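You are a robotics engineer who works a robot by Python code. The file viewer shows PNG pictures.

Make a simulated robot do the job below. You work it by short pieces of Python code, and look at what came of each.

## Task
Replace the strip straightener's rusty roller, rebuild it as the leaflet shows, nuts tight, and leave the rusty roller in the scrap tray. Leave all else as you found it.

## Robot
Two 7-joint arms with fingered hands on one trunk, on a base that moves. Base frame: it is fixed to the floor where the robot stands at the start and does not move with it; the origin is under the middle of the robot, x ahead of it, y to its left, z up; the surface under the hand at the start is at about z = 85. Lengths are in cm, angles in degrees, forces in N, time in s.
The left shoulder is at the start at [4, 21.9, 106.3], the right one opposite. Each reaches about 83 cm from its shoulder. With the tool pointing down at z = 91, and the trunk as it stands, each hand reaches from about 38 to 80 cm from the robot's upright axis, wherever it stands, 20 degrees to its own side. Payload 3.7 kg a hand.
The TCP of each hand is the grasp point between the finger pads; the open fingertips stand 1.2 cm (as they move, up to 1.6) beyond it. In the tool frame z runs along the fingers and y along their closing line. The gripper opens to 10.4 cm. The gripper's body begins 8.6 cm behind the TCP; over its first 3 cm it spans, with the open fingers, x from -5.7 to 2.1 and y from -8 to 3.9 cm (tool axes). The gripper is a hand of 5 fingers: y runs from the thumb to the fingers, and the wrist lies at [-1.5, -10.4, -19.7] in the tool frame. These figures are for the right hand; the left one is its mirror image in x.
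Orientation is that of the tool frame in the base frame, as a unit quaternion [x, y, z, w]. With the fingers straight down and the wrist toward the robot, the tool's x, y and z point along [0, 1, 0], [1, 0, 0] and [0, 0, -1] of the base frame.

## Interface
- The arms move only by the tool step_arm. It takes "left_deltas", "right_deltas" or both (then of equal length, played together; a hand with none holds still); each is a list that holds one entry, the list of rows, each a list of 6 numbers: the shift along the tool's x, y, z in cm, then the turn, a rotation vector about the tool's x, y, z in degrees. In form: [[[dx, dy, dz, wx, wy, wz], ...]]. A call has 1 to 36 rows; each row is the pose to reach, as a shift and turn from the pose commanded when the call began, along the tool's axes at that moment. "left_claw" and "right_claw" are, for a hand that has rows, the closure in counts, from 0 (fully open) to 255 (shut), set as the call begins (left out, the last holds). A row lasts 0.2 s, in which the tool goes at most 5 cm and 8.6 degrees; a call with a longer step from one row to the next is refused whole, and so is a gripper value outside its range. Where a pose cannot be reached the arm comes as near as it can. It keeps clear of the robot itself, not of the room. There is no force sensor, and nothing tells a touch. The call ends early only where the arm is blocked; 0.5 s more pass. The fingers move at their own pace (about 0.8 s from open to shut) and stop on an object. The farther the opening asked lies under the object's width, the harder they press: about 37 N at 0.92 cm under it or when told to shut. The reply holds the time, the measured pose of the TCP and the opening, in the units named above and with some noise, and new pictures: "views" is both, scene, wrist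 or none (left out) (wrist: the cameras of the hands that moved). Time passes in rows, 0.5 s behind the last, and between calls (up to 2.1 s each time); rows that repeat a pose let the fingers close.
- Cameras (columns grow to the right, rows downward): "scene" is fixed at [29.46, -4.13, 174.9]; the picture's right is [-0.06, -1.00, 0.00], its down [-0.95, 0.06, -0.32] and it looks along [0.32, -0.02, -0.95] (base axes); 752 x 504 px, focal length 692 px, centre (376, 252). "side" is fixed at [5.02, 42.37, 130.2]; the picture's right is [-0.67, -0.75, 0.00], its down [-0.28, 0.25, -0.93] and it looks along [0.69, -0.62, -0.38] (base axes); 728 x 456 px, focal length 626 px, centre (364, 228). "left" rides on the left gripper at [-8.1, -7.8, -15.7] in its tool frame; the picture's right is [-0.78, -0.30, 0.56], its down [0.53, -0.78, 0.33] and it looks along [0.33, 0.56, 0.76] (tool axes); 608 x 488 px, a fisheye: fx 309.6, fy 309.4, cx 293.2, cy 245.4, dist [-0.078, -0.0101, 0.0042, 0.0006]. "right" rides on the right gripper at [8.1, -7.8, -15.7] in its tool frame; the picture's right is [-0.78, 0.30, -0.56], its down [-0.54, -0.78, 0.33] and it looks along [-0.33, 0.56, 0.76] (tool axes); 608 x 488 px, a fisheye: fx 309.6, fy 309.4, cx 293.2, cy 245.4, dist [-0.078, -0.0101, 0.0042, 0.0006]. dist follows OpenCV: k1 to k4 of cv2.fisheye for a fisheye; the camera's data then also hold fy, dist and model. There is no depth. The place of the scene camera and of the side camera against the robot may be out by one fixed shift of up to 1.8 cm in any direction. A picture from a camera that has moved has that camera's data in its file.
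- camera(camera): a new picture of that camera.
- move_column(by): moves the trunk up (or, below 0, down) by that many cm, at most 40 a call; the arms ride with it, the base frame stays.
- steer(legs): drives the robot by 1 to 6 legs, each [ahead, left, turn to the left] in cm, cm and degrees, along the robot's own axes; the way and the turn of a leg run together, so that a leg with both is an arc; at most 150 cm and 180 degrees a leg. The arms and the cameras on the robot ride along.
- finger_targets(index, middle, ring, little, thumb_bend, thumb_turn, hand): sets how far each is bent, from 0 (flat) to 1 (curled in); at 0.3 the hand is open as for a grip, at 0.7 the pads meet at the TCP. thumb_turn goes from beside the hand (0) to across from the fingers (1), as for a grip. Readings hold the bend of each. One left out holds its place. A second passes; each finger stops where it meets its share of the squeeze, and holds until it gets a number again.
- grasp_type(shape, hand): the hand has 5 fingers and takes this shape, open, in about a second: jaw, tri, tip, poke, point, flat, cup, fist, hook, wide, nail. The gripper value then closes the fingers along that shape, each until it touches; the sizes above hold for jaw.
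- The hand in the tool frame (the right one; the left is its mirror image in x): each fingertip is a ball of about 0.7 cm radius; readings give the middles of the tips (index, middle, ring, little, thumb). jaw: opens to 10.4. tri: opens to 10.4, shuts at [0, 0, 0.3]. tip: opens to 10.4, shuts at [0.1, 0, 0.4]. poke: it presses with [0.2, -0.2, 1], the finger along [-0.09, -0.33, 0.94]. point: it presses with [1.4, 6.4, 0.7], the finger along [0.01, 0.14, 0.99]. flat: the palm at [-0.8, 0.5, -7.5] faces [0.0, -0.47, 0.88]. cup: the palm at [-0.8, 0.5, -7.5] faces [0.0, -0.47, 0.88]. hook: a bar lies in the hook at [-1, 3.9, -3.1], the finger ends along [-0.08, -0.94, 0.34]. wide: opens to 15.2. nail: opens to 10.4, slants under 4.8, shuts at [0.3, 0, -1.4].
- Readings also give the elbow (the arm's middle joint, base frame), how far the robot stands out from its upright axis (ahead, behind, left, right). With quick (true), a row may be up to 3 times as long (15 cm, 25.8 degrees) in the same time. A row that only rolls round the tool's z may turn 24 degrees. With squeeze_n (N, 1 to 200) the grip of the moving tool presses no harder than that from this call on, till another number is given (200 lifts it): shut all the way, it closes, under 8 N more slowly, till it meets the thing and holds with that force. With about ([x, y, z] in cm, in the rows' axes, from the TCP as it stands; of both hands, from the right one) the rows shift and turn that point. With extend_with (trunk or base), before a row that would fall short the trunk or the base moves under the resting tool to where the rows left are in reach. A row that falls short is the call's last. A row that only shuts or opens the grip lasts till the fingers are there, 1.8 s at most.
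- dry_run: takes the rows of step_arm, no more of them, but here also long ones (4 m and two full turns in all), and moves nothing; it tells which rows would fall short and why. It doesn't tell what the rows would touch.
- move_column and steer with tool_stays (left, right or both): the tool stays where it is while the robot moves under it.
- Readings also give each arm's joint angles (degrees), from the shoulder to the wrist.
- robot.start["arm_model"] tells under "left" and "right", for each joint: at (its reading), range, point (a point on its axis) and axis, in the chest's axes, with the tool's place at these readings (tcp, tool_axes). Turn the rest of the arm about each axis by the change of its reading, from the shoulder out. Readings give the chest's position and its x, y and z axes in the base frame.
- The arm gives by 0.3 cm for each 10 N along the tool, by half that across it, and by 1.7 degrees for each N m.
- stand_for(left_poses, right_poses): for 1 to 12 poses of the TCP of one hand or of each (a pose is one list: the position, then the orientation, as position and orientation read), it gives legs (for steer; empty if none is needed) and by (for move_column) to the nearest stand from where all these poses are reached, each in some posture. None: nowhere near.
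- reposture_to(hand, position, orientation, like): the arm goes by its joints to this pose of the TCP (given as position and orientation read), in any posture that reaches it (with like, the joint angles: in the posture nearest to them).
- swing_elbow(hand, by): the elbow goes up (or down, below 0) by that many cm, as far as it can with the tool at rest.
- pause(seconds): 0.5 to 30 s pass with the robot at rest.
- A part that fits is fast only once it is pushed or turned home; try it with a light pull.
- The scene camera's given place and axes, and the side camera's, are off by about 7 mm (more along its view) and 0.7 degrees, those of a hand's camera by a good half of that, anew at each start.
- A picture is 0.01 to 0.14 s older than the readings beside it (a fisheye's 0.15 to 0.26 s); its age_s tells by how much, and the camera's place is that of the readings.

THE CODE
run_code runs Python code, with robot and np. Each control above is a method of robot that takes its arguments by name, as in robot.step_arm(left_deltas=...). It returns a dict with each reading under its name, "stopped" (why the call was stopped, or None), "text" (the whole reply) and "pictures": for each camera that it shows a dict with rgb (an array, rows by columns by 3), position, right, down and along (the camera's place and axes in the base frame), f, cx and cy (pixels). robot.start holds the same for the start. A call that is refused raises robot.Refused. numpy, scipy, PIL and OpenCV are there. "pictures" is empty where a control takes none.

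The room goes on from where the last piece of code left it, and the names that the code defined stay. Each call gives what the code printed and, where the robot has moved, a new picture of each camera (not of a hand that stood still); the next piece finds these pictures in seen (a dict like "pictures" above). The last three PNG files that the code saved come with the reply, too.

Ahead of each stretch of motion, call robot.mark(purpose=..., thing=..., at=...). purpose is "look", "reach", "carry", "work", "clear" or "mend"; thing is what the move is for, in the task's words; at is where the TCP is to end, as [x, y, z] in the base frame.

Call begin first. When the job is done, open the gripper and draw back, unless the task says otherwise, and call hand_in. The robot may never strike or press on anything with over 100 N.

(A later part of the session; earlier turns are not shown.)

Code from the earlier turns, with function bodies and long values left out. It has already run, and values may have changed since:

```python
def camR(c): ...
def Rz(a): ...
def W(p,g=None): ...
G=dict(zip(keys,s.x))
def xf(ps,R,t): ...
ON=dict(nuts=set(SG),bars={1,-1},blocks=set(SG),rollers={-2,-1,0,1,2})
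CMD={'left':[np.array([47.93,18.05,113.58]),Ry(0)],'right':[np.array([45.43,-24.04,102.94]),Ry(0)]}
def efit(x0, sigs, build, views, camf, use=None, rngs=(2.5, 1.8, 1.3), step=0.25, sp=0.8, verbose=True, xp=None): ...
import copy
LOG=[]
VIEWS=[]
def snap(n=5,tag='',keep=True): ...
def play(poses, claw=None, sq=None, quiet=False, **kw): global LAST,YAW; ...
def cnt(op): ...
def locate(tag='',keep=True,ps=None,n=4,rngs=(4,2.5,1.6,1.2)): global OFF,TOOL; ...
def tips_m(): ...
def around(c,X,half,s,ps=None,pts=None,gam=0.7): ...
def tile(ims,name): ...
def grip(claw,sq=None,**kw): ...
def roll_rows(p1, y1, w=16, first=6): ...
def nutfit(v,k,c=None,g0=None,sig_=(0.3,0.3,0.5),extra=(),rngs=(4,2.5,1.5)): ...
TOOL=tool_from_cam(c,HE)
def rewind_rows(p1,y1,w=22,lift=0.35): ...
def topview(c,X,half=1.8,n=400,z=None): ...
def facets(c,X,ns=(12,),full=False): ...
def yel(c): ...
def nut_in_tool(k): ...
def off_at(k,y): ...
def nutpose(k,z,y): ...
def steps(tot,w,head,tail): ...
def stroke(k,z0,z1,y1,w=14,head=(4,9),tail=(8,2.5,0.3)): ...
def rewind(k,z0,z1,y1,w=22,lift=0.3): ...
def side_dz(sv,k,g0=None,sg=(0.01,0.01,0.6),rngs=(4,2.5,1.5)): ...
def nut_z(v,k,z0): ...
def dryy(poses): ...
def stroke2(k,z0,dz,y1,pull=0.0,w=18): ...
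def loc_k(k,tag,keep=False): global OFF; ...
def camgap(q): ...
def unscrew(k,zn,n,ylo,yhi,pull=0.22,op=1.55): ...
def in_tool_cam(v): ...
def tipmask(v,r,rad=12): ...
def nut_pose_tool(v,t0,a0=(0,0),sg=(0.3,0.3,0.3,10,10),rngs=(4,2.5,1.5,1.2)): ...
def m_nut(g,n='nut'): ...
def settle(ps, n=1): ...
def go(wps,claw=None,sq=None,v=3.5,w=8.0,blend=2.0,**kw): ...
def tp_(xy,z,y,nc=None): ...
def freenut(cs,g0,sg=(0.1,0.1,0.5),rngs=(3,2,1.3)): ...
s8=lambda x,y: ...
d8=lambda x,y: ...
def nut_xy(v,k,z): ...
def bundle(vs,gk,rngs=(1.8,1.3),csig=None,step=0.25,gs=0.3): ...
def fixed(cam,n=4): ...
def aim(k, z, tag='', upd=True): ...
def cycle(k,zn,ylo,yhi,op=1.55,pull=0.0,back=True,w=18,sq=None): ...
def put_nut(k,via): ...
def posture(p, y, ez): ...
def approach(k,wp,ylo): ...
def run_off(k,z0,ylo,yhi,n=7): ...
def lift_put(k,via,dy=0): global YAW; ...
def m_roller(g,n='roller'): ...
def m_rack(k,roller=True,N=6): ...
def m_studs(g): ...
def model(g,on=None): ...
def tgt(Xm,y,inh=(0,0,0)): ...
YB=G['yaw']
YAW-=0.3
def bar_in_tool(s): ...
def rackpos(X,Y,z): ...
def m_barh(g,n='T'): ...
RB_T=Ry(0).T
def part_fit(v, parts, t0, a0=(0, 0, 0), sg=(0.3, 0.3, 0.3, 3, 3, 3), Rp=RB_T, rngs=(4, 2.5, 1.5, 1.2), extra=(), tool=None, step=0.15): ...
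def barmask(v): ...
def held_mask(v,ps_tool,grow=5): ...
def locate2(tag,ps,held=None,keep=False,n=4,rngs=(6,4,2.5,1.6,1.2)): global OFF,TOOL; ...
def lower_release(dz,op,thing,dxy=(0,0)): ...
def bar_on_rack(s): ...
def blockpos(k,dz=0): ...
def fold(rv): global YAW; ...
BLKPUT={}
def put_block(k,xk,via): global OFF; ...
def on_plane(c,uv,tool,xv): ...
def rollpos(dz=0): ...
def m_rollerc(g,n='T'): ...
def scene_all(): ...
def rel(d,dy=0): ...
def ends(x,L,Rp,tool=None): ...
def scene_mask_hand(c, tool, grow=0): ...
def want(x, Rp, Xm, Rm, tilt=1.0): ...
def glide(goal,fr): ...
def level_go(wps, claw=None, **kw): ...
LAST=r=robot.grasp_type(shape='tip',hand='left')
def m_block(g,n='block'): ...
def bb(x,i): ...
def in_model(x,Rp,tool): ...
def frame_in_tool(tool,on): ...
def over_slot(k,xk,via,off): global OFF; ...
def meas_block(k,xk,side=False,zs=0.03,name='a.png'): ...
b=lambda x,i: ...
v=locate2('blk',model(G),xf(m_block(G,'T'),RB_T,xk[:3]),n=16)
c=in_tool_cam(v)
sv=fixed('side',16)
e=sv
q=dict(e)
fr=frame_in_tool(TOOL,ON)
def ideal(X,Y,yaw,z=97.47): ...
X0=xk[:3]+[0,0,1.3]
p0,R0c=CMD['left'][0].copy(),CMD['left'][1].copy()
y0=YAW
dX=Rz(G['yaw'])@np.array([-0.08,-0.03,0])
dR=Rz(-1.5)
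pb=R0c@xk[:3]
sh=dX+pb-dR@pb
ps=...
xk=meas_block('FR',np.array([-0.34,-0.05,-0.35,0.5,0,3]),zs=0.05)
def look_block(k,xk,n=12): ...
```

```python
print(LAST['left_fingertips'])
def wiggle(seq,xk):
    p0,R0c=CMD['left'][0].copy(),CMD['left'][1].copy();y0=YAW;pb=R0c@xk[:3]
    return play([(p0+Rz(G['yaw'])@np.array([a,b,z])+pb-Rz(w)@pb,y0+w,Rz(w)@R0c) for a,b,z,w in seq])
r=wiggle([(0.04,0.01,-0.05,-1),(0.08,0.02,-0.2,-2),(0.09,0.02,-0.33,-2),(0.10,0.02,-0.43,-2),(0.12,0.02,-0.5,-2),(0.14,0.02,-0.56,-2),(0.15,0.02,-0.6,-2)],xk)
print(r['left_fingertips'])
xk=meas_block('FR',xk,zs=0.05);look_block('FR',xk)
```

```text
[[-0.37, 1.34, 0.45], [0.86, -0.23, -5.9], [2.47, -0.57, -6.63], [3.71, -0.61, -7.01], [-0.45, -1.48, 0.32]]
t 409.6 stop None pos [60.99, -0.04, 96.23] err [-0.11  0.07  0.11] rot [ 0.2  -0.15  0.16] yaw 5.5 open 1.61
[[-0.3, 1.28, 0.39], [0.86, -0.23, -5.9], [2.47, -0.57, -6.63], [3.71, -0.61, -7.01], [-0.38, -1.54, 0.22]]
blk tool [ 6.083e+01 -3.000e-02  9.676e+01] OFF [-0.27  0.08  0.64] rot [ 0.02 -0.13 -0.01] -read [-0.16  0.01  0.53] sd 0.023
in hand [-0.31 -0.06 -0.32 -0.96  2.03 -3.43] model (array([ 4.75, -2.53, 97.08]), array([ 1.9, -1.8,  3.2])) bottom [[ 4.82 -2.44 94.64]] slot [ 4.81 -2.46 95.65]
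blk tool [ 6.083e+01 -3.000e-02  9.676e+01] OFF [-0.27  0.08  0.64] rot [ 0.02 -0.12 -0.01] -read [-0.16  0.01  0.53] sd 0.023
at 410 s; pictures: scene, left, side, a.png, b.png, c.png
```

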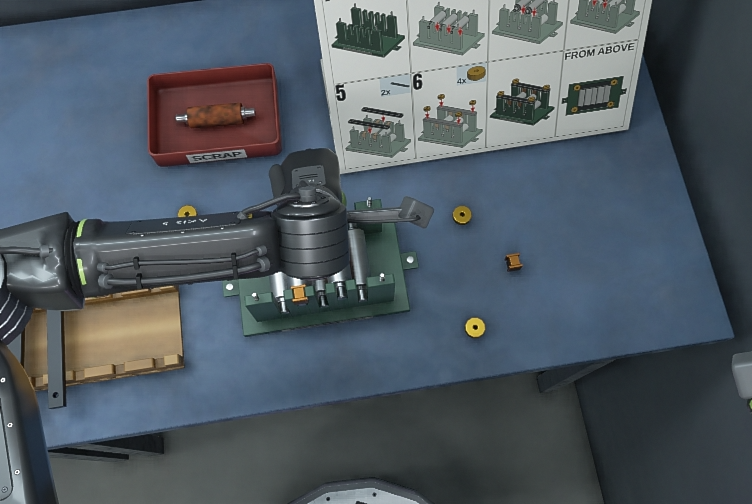

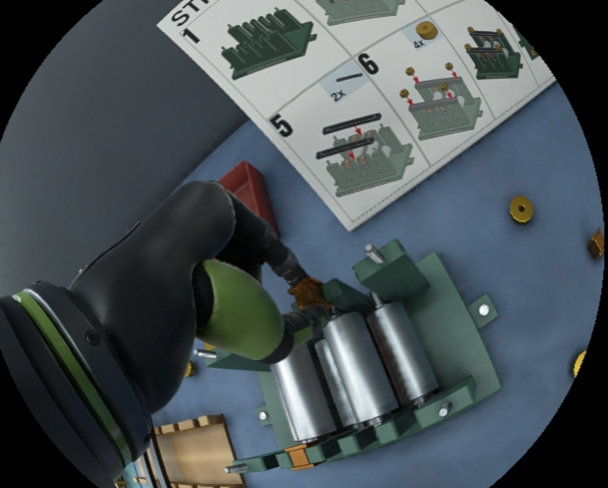

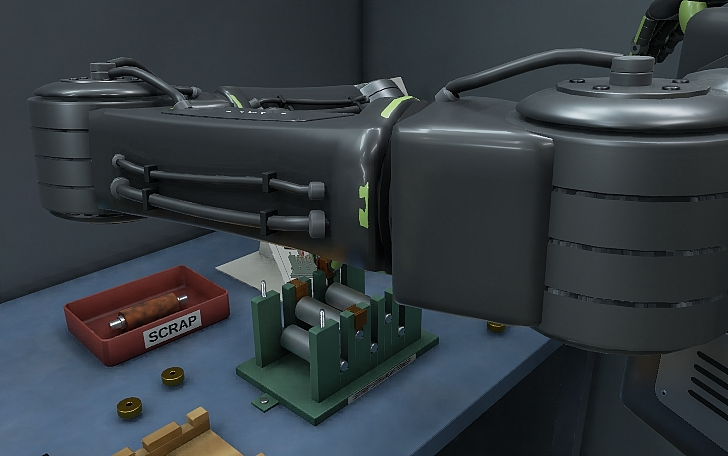

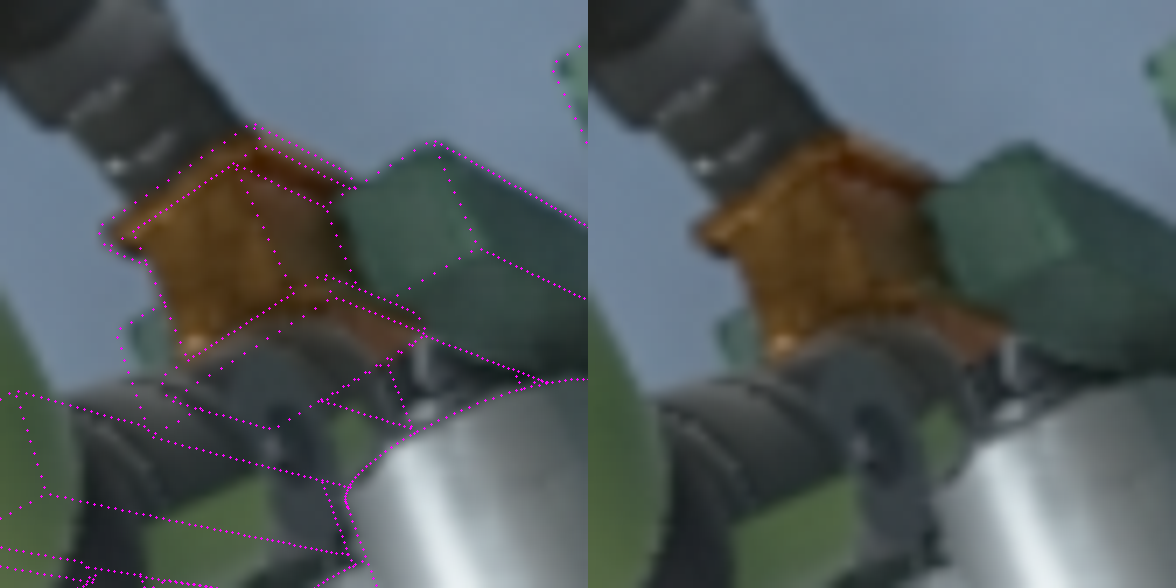

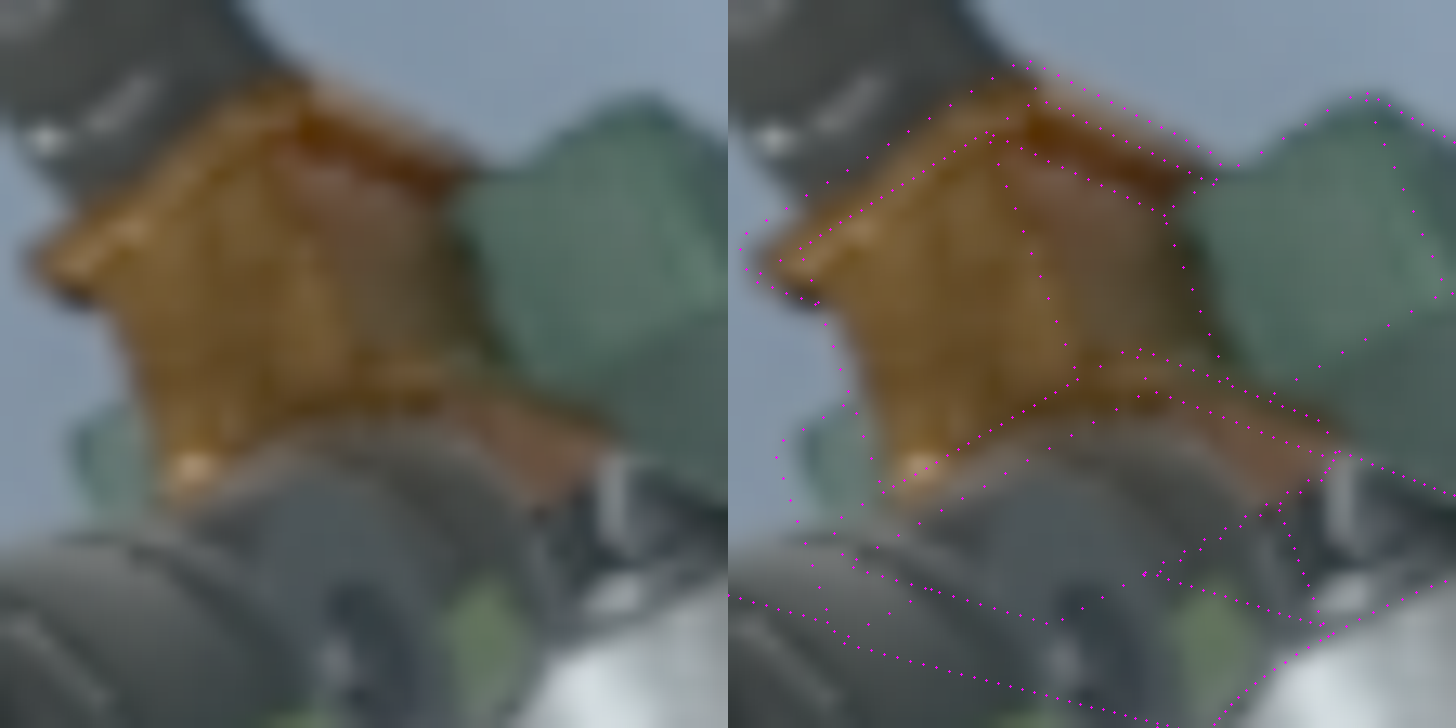

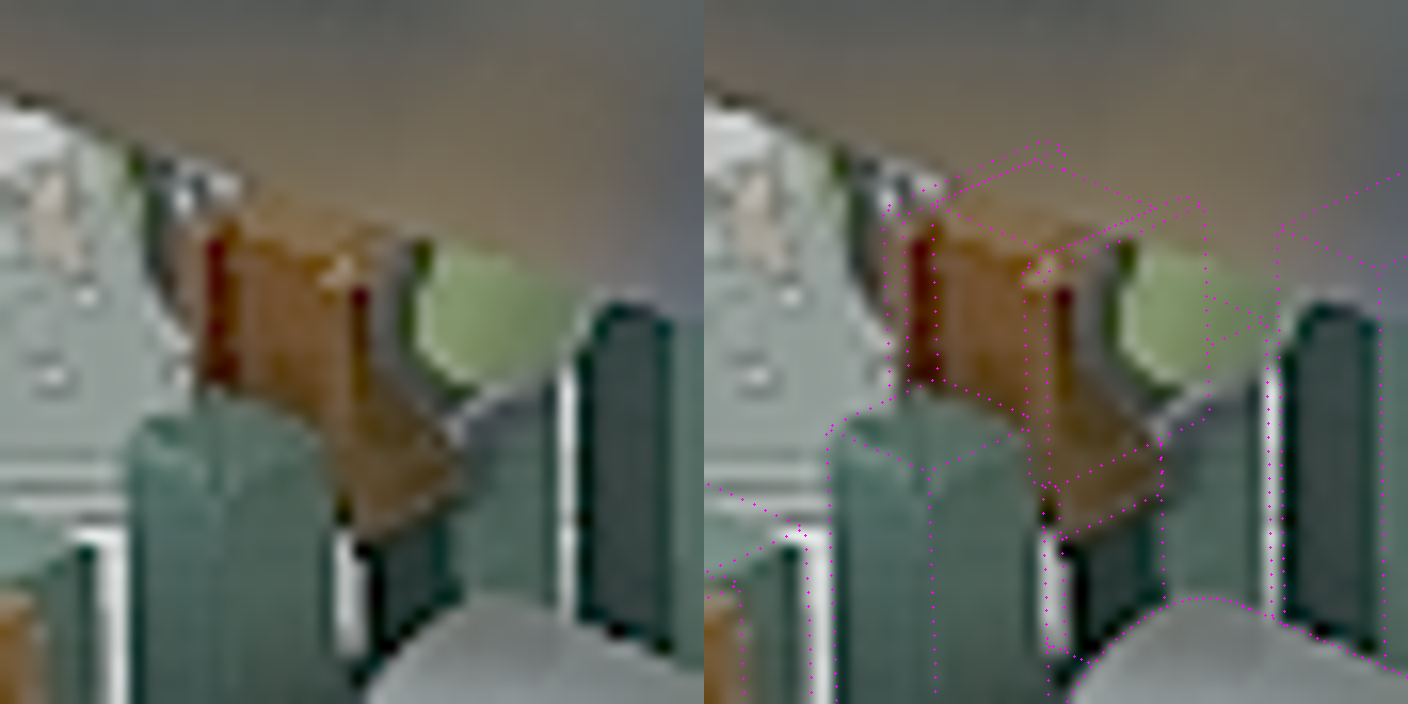

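```python
robot.mark(purpose='carry',thing='far block',at=[float(a) for a in CMD['left'][0]-[0,0,1.55]])
r=wiggle([(0.01,0.02,-0.25,0),(0.02,0.04,-0.65,0),(0.02,0.04,-1.05,0),(0.02,0.04,-1.35,0),(0.02,0.04,-1.52,0),(0.02,0.04,-1.56,0)],xk)
xk=meas_block('FR',xk,zs=0.1)
```

```text
t 411.5 stop None pos [60.95, 0.04, 94.73] err [-0.17  0.11  0.17] rot [ 0.12 -0.23  0.16] yaw 5.5 open 1.6
blk tool [60.81  0.   95.31] OFF [-0.3   0.07  0.75] rot [ 0.04 -0.11  0.06] -read [-0.14 -0.04  0.58] sd 0.021
in hand [-0.32 -0.07 -0.35  0.27 -0.22 -2.78] model (array([ 4.73, -2.51, 95.66]), array([-0.4, -0.6,  2.6])) bottom [[ 4.75 -2.52 93.22]] slot [ 4.81 -2.46 95.65]
at 411 s; pictures: scene, left, side, a.png
```

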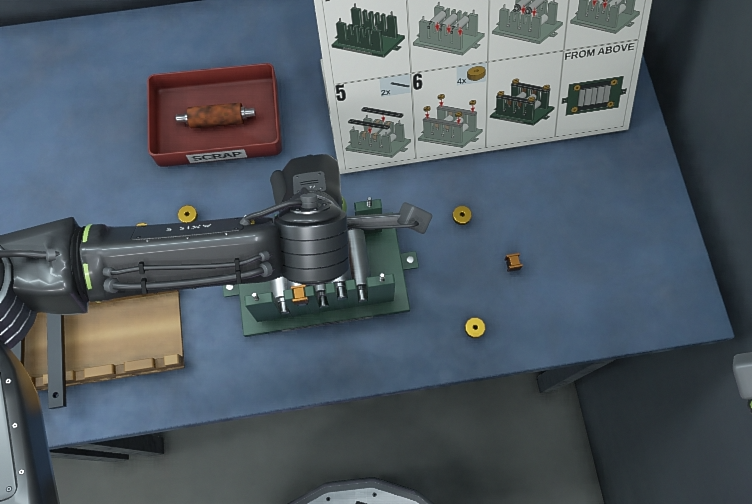

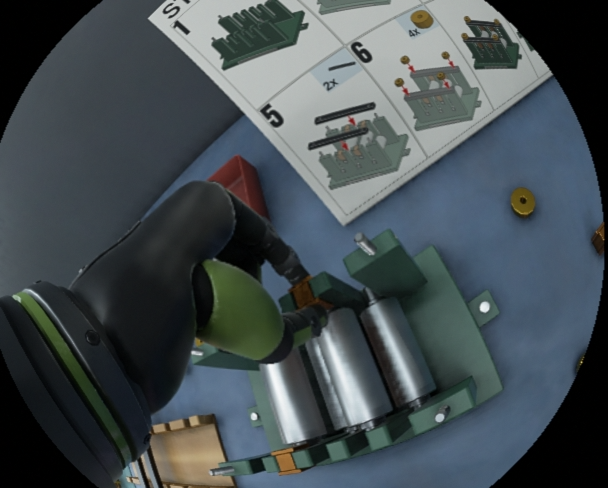

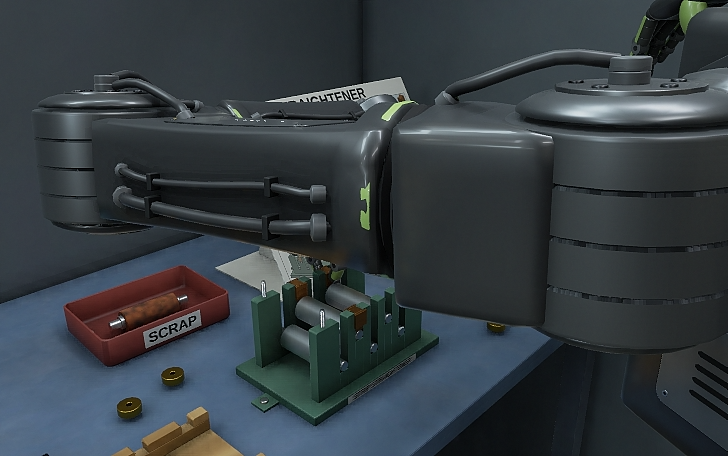

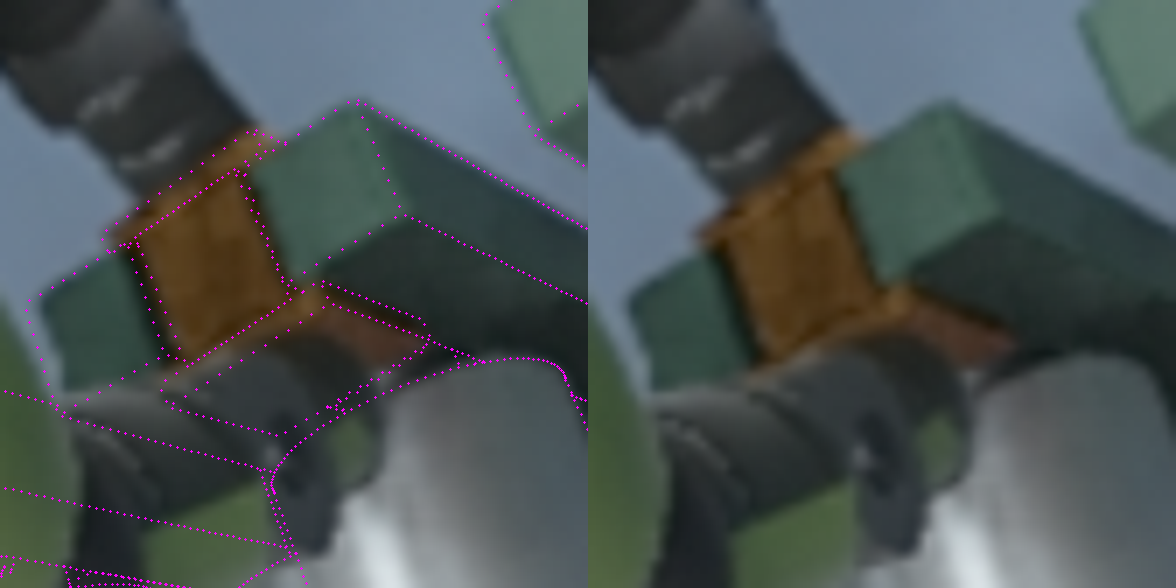

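```python
robot.mark(purpose='clear',thing='far block',at=[float(a) for a in CMD['left'][0]+[0,0,5]])
r=grip(cnt(3.2));ON['blocks']|={'FR'}
def blk_z(v,k,extra=()):
    on=copy.deepcopy(ON);on['blocks']=on['blocks']-{k};base=model(G,on);c=dict(v['fit']);c['mask']=tipmask(v,v['r'],11);cs=[c]+list(extra)
    b=lambda x,i:base+xf(m_block(G,'T'),Rz(G['yaw']+x[3]),blockpos(k)+x[:3])
    x,s=efit(np.zeros(4),(0.05,0.05,0.3,2),b,cs,lambda x,i:cs[i],use=lambda n:n=='T',step=0.08,rngs=(2.5,1.5,1.2),verbose=False,sp=0.6)
    return x.round(2),b(x,0)
v=locate('rel',False,n=8);x,ps=blk_z(v,'FR');print(x,blk_z(v,'NL')[0])
tile([around(v['fit'],blockpos('FR'),42,7,ps),around(v['fit'],blockpos('FR'),42,7)],'a.png')
```

```text
t 412.8 stop None pos [60.95, 0.2, 94.62] err [-0.17  0.27  0.06] rot [ 0.2  -0.15  0.16] yaw 5.5 open 3.52
   tips [[-0.12, 2.35, 0.36], [0.81, -0.4, -4.8], [0.04, -2.6, 0.32]]
rel tool [60.81  0.14 95.2 ] OFF [-0.31  0.22  0.64] rot [ 0.02 -0.08  0.12] -read [-0.14 -0.06  0.58] sd 0.019
[ 0.01 -0.01 -0.09  1.24] [-0.01 -0.05 -0.06  1.17]
at 413 s; pictures: scene, left, side, a.png
```

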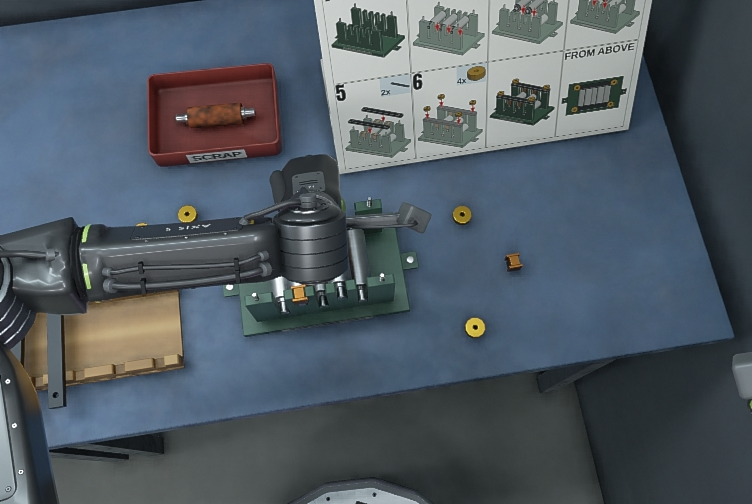

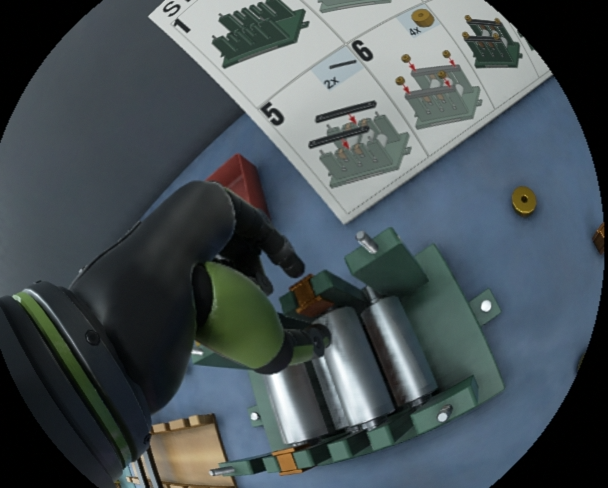

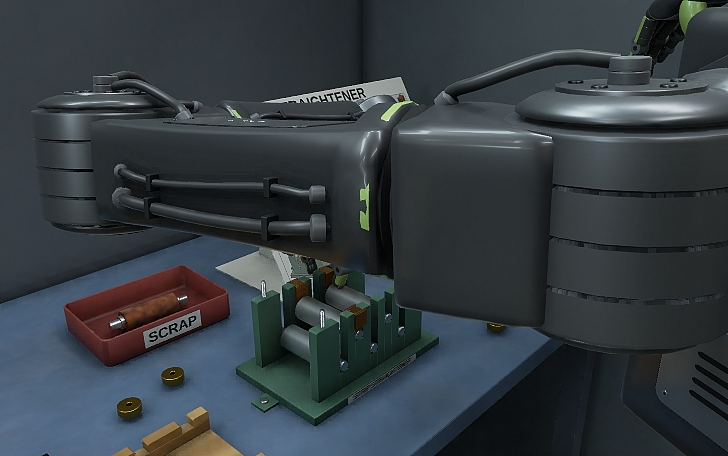

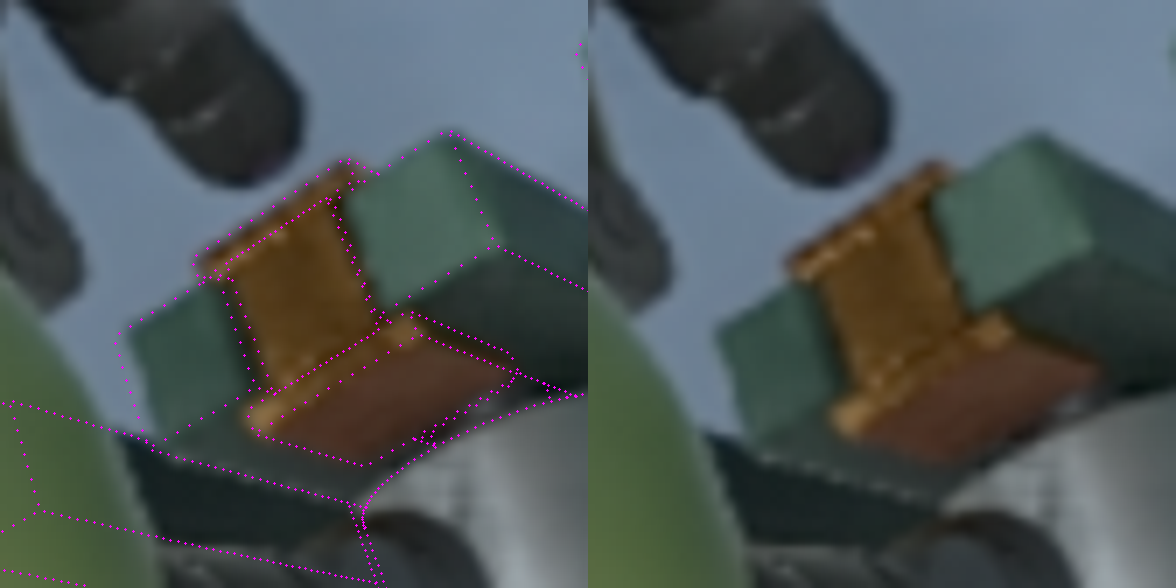

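```python
pb_=BLKPUT['NR']['cmd'][0].copy();p0=CMD['left'][0].copy()
robot.mark(purpose='reach',thing='near block',at=[float(a) for a in pb_])
wp=[(p0+[0,0,5.5],YB),(np.array([58,-13,100.]),YB),(pb_+[0,0.5,6],YB),(pb_+[0,0,2.6],YB)]
print(dryy(wp))
r=level_go(wp,v=4,blend=2.0)
v=snap(8,'hoverNRb2',False);v['mask']=tipmask(v,v['r'],12)
xh,s,cs,ps=part_fit(v,m_block(G,'T'),BLKPUT['NR']['inh'][:3]+[0,0,2.55],(0,0,1.7),sg=(0.3,0.3,0.05,0.5,0.5,5),step=0.08)
print(xh.round(2),r['left_position'],BLKPUT['NR']['read'])
tile([around(cs[0],xh[:3]+[0,0,1],42,7,ps),around(cs[0],xh[:3]+[0,0,1],42,7)],'a.png')
```

```text
every row is in reach
t 416.2 stop None pos [55.61, -24.06, 89.89] err [-0.15  0.11  0.02] rot [ 0.26 -0.23 -0.05] yaw 5.7 open 3.28
[-0.   -0.02  2.26 -0.1   0.36 -1.24] [55.61, -24.06, 89.89] [55.68, -23.98, 87.25]
at 416 s; pictures: scene, left, side, a.png
```

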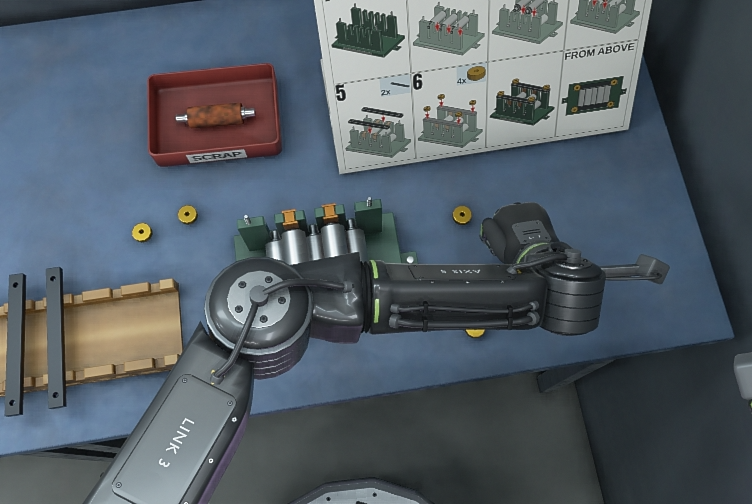

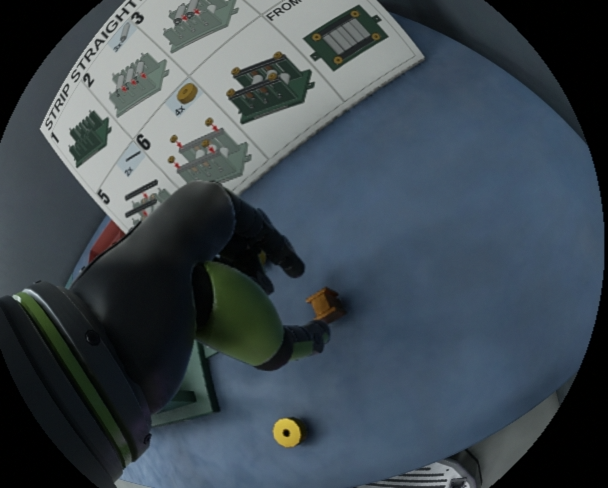

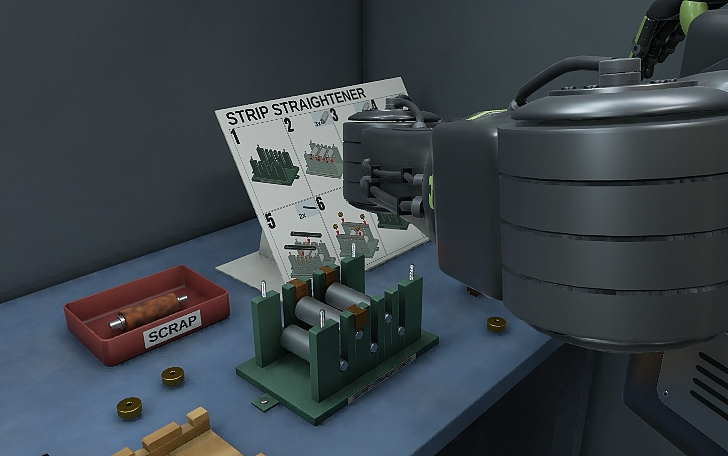

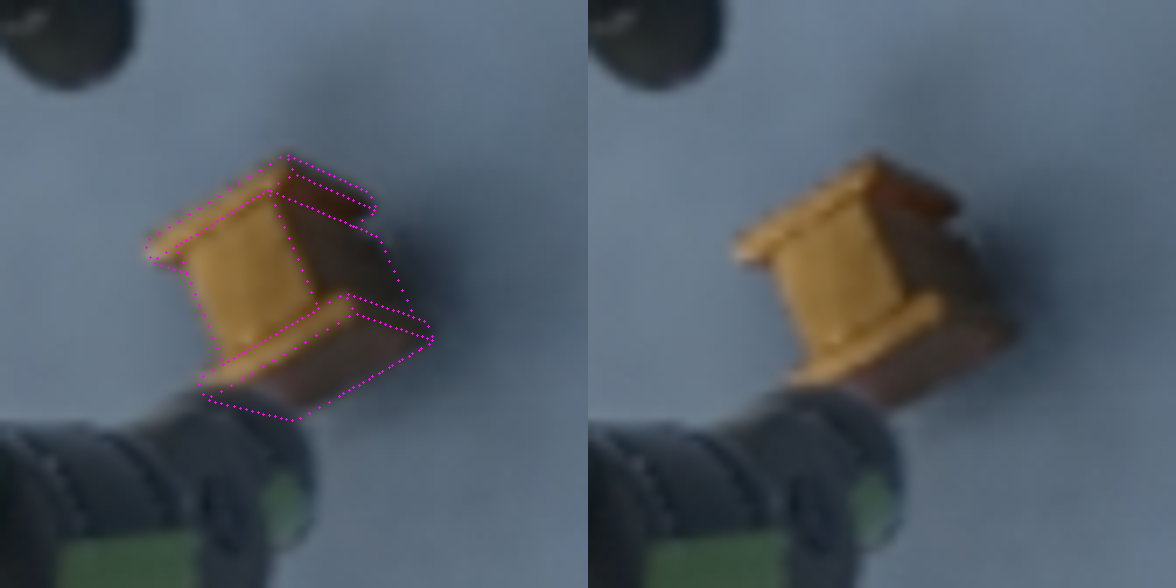

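```python
PB2=np.array([-0.1,-0.09,-0.32])
r=go([rel(xh[:3]-PB2)],v=1.5)
r=grip(cnt(1.2))
v=snap(8,'gripNRb2',False);v['mask']=tipmask(v,v['r'],12)
xk,s,cs,ps=part_fit(v,m_block(G,'T'),PB2,(0,0,0),sg=(0.2,0.2,0.03,2,2,5),step=0.08);print(xk.round(2))
tile([around(cs[0],xk[:3]+[0,0,1],42,7,ps),around(cs[0],xk[:3]+[0,0,1],42,7)],'a.png')
```

```text
t 417.3 stop None pos [55.89, -23.78, 87.37] err [0.07 0.28 0.07] rot [ 0.25 -0.23 -0.14] yaw 5.7 open 3.28
t 418.6 stop None pos [55.88, -23.79, 87.39] err [0.06 0.27 0.09] rot [ 0.17 -0.15 -0.05] yaw 5.7 open 1.05
   tips [[-0.12, 1.07, 0.45], [0.85, -0.31, -5.18], [0.16, -1.7, 0.31]]
[-0.27 -0.28 -0.3  -0.38  2.17  1.14]
at 419 s; pictures: scene, left, side, a.png
```

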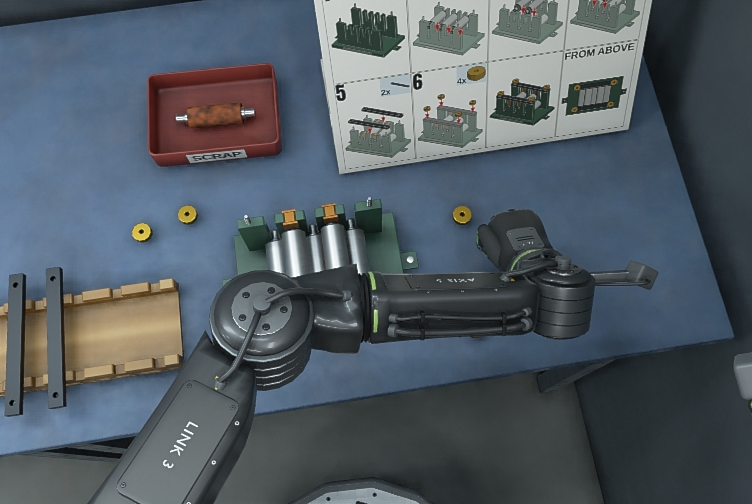

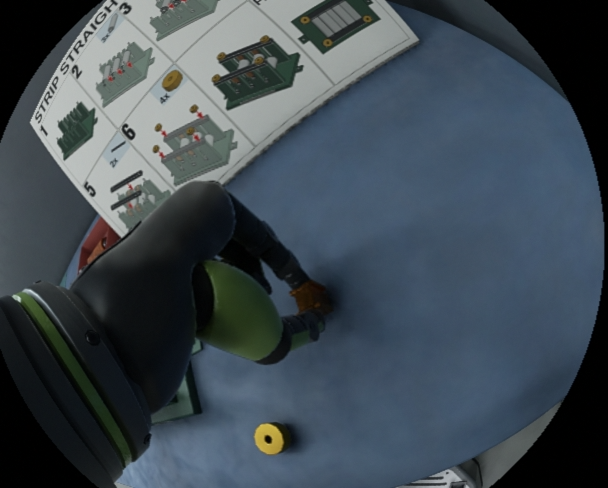

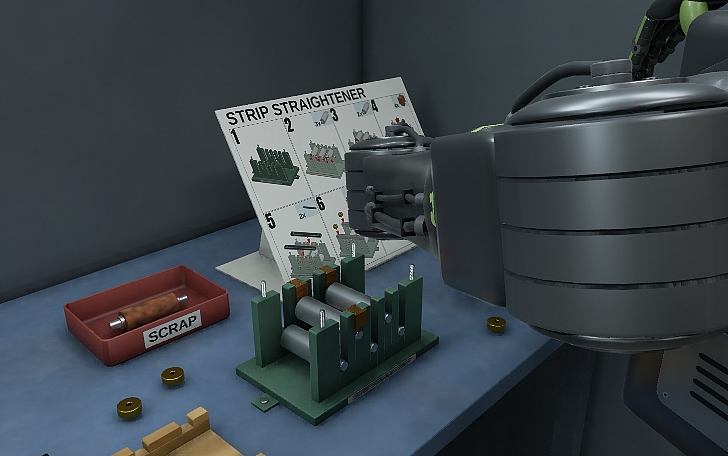

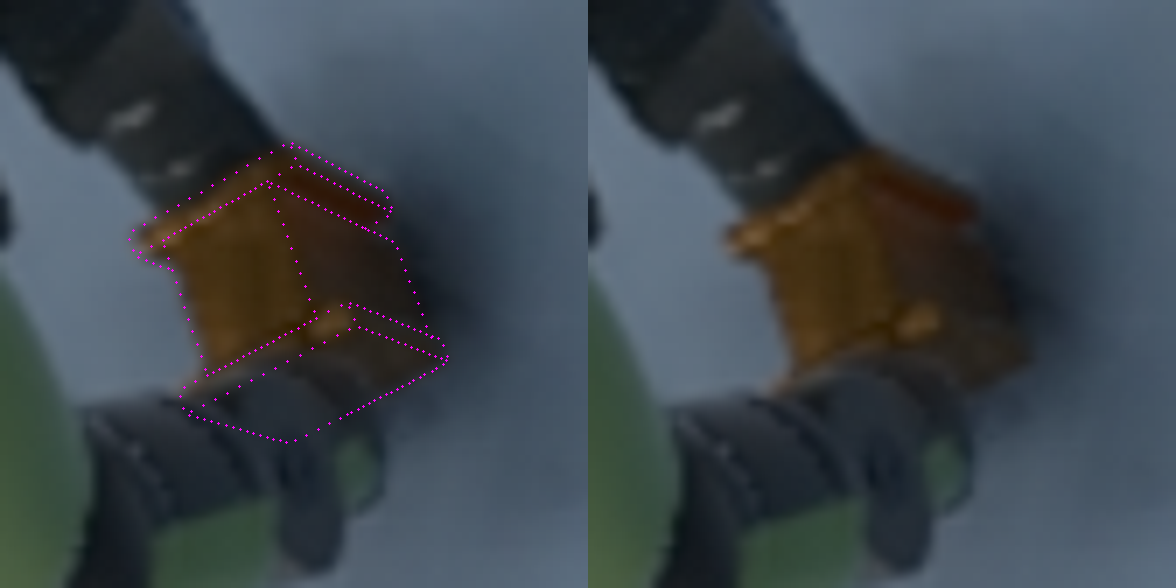

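```python
for l in LOG[-45:]:
    r=l[2];print(round(r['time'],1) if 'time' in r else '',r['left_position'],r['left_opening'],r['left_fingertips'][0],r['left_fingertips'][4],r.get('left_finger bends',r.get('left_fingers')))
print(LAST['text'])
```

```text
[48.75, 35.24, 88.59] 1.47 [-0.87, 1.37, 0.33] [0.17, -1.33, 0.23] None
 [48.69, 35.23, 88.56] 3.25 [-1.05, 2.29, 0.46] [-0.06, -2.46, 0.33] None
 [51.39, -1.21, 100.57] 3.25 [-1.05, 2.29, 0.46] [-0.06, -2.46, 0.33] None
 [51.22, -1.32, 97.31] 3.02 [0.03, 2.1, 0.39] [-0.01, -2.34, 0.28] None
 [51.47, -1.25, 94.78] 3.1 [0.0, 2.32, 0.38] [0.07, -2.42, 0.34] None
 [51.37, -1.25, 94.77] 1.54 [-0.37, 1.18, 0.31] [0.03, -1.45, 0.23] None
 [51.35, -1.27, 98.62] 1.5 [-0.11, 1.31, 0.39] [0.03, -1.45, 0.23] None
 [55.83, -24.09, 88.14] 1.49 [0.04, 1.28, 0.41] [0.03, -1.45, 0.23] None
 [55.68, -23.96, 87.26] 1.37 [0.01, 1.4, 0.35] [0.03, -1.45, 0.23] None
 [55.68, -23.98, 87.25] 3.24 [0.03, 2.36, 0.35] [0.07, -2.36, 0.28] None
 [61.03, -0.24, 97.26] 3.24 [0.03, 2.36, 0.35] [0.07, -2.36, 0.28] None
 [61.17, -0.23, 94.64] 3.24 [0.03, 2.36, 0.35] [0.07, -2.36, 0.28] None
 [61.12, -0.23, 94.64] 1.47 [-0.14, 1.2, 0.27] [0.03, -1.47, 0.28] None
 [61.18, -0.41, 98.65] 1.56 [-0.14, 1.2, 0.27] [-0.14, -1.52, 0.23] None
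 [55.53, -17.58, 88.21] 1.57 [-0.14, 1.2, 0.27] [-0.05, -1.47, 0.24] None
 [55.46, -17.55, 87.23] 1.57 [-0.14, 1.2, 0.27] [-0.05, -1.47, 0.24] None
 [55.46, -17.55, 87.24] 3.5 [0.03, 2.28, 0.44] [-0.03, -2.38, 0.32] None
 [56.14, -0.73, 101.1] 3.5 [0.02, 2.37, 0.44] [-0.03, -2.38, 0.32] None
 [56.19, -0.82, 95.64] 2.96 [-0.96, 2.25, 0.47] [-0.02, -2.36, 0.29] None
 [56.17, -0.91, 92.17] 3.05 [-0.96, 2.25, 0.47] [-0.02, -2.36, 0.29] None
 [56.14, -0.85, 91.99] 2.54 [-0.98, 1.88, 0.35] [0.02, -1.97, 0.31] None
 [56.04, -0.95, 97.17] 2.48 [-0.92, 2.02, 0.38] [-0.07, -1.85, 0.3] None
 [79.66, 15.78, 88.66] 2.49 [-0.88, 1.87, 0.41] [-0.05, -2.09, 0.32] None
 [79.52, 15.87, 87.01] 2.49 [-0.9, 1.99, 0.34] [-0.05, -2.09, 0.32] None
 [79.49, 15.85, 87.04] 3.94 [-0.9, 2.68, 0.37] [0.02, -2.67, 0.31] None
 [49.72, 22.66, 91.38] 3.94 [-0.9, 2.68, 0.37] [0.02, -2.67, 0.31] None
 [49.68, 22.71, 87.57] 3.94 [-0.9, 2.68, 0.37] [0.02, -2.67, 0.31] None
 [49.7, 22.75, 87.55] 2.41 [-0.93, 1.89, 0.39] [0.02, -1.92, 0.19] None
 [56.19, -0.62, 96.63] 2.4 [-0.91, 2.0, 0.4] [-0.04, -2.18, 0.28] None
 [56.09, -0.89, 96.53] 2.34 [-0.89, 1.6, 0.41] [-0.11, -1.73, 0.27] None
 [55.46, -17.7, 94.29] 2.1 [-0.91, 1.94, 0.36] [-0.07, -1.86, 0.29] None
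 [55.53, -17.67, 89.83] 3.37 [-0.16, 2.34, 0.48] [0.01, -2.43, 0.28] None
 [55.51, -17.64, 87.31] 3.35 [-0.01, 2.4, 0.43] [0.05, -2.5, 0.24] None
 [55.49, -17.5, 87.22] 1.45 [-0.09, 1.34, 0.32] [-0.04, -1.36, 0.17] None
 [61.1, -0.36, 97.92] 1.61 [-0.37, 1.34, 0.45] [-0.06, -1.51, 0.17] None
 [61.06, -0.11, 97.46] 1.61 [-0.37, 1.34, 0.45] [-0.28, -1.52, 0.17] None
 [61.15, 0.06, 96.5] 1.62 [-0.37, 1.34, 0.45] [-0.28, -1.52, 0.17] None
 [61.13, 0.09, 96.48] 1.62 [-0.37, 1.34, 0.45] [-0.32, -1.36, 0.22] None
 [60.88, 0.02, 96.81] 1.56 [-0.37, 1.34, 0.45] [-0.45, -1.48, 0.32] None
 [60.99, -0.04, 96.23] 1.61 [-0.3, 1.28, 0.39] [-0.38, -1.54, 0.22] None
 [60.95, 0.04, 94.73] 1.6 [-0.17, 1.25, 0.29] [-0.38, -1.54, 0.22] None
 [60.95, 0.2, 94.62] 3.52 [-0.12, 2.35, 0.36] [0.04, -2.6, 0.32] None
 [55.61, -24.06, 89.89] 3.28 [-0.12, 2.35, 0.36] [-0.02, -2.46, 0.34] None
 [55.89, -23.78, 87.37] 3.28 [-0.12, 2.35, 0.36] [-0.02, -2.46, 0.34] None
 [55.88, -23.79, 87.39] 1.05 [-0.12, 1.07, 0.45] [0.16, -1.7, 0.31] None
time_s: 418.6
left_position: [55.88, -23.79, 87.39]
left_orientation: [0.671, 0.741, 0.002, 0.0]
left_opening: 1.05
left_shape: tip
left_bend: [0.66, 0.96, 0.99, 0.99, 0.63, 1.0]
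left_fingertips: [[-0.12, 1.07, 0.45], [0.85, -0.31, -5.18], [2.57, -0.73, -6.14], [3.62, -0.83, -6.6], [0.16, -1.7, 0.31]]
left_joint angles: [74.4, -3.4, -92.4, 64.7, 39.2, -86.6, 98.4]
left_elbow: [42.59, 5.78, 112.0]
right_position: [38.92, -37.84, 116.88]
right_orientation: [0.817, 0.577, 0.001, -0.001]
right_opening: 10.35
right_shape: jaw
right_bend: [0.3, 0.3, 0.3, 0.3, 0.3, 0.97]
right_fingertips: [[0.58, 5.83, 0.36], [-1.09, 5.88, 0.52], [-2.8, 5.93, 0.06], [-4.23, 5.71, -1.92], [-0.07, -5.9, 0.17]]
right_joint angles: [-16.0, 135.5, 30.3, 117.6, 101.8, -51.6, 55.2]
right_elbow: [0.84, -44.67, 142.17]
left joints allow a turn about the tool's z of: [130.0, -30.0]
trunk travel left (down, up): [-44.0, 3.2]
robot x, y, heading: [4.5, 0.33, -19.8]
stands out: [61.1, 31.4, 27.4, 51.5]
chest position: [4.37, -0.03, 120.26]
chest axes: [[0.9418, -0.336, -0.0024], [0.336, 0.9418, 0.0017], [0.0017, -0.0024, 1.0]]
at 419 s; pictures: none, as the robot has not moved
```

```python
xk=np.array([-0.2,-0.15,-0.3,0,1,2.])
over_slot('NR',xk,[(np.array([54.,-19.,101.5]),YB)],[-0.18,0.15,0.68])
xk=meas_block('NR',xk);look_block('NR',xk)
```

```text
t 422.9 stop None pos [51.59, -1.16, 97.55] err [ 0.01  0.   -0.11] rot [ 0.33 -0.15 -0.14] yaw 5.7 open 1.13
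[45.54, 28.44, 117.44] [[-0.14, 1.12, 0.49], [0.86, -0.24, -5.31], [2.46, -0.55, -5.99], [3.67, -0.67, -6.6], [-0.01, -1.77, 0.28]]
blk tool [51.41 -1.08 98.15] OFF [-0.17  0.09  0.49] rot [ 0.16 -0.27 -0.1 ] -read [-0.18  0.08  0.6 ] sd 0.039
in hand [-0.33 -0.29 -0.29 -2.48  4.72 -1.97] model (array([-4.95, -2.65, 98.43]), array([ 4.8, -2.8,  1.9])) bottom [[-4.84 -2.44 96.01]] slot [-4.81 -2.46 95.65]
blk tool [51.41 -1.08 98.15] OFF [-0.16  0.09  0.49] rot [ 0.16 -0.26 -0.1 ] -read [-0.18  0.08  0.6 ] sd 0.039
at 423 s; pictures: scene, left, side, a.png, b.png, c.png
```

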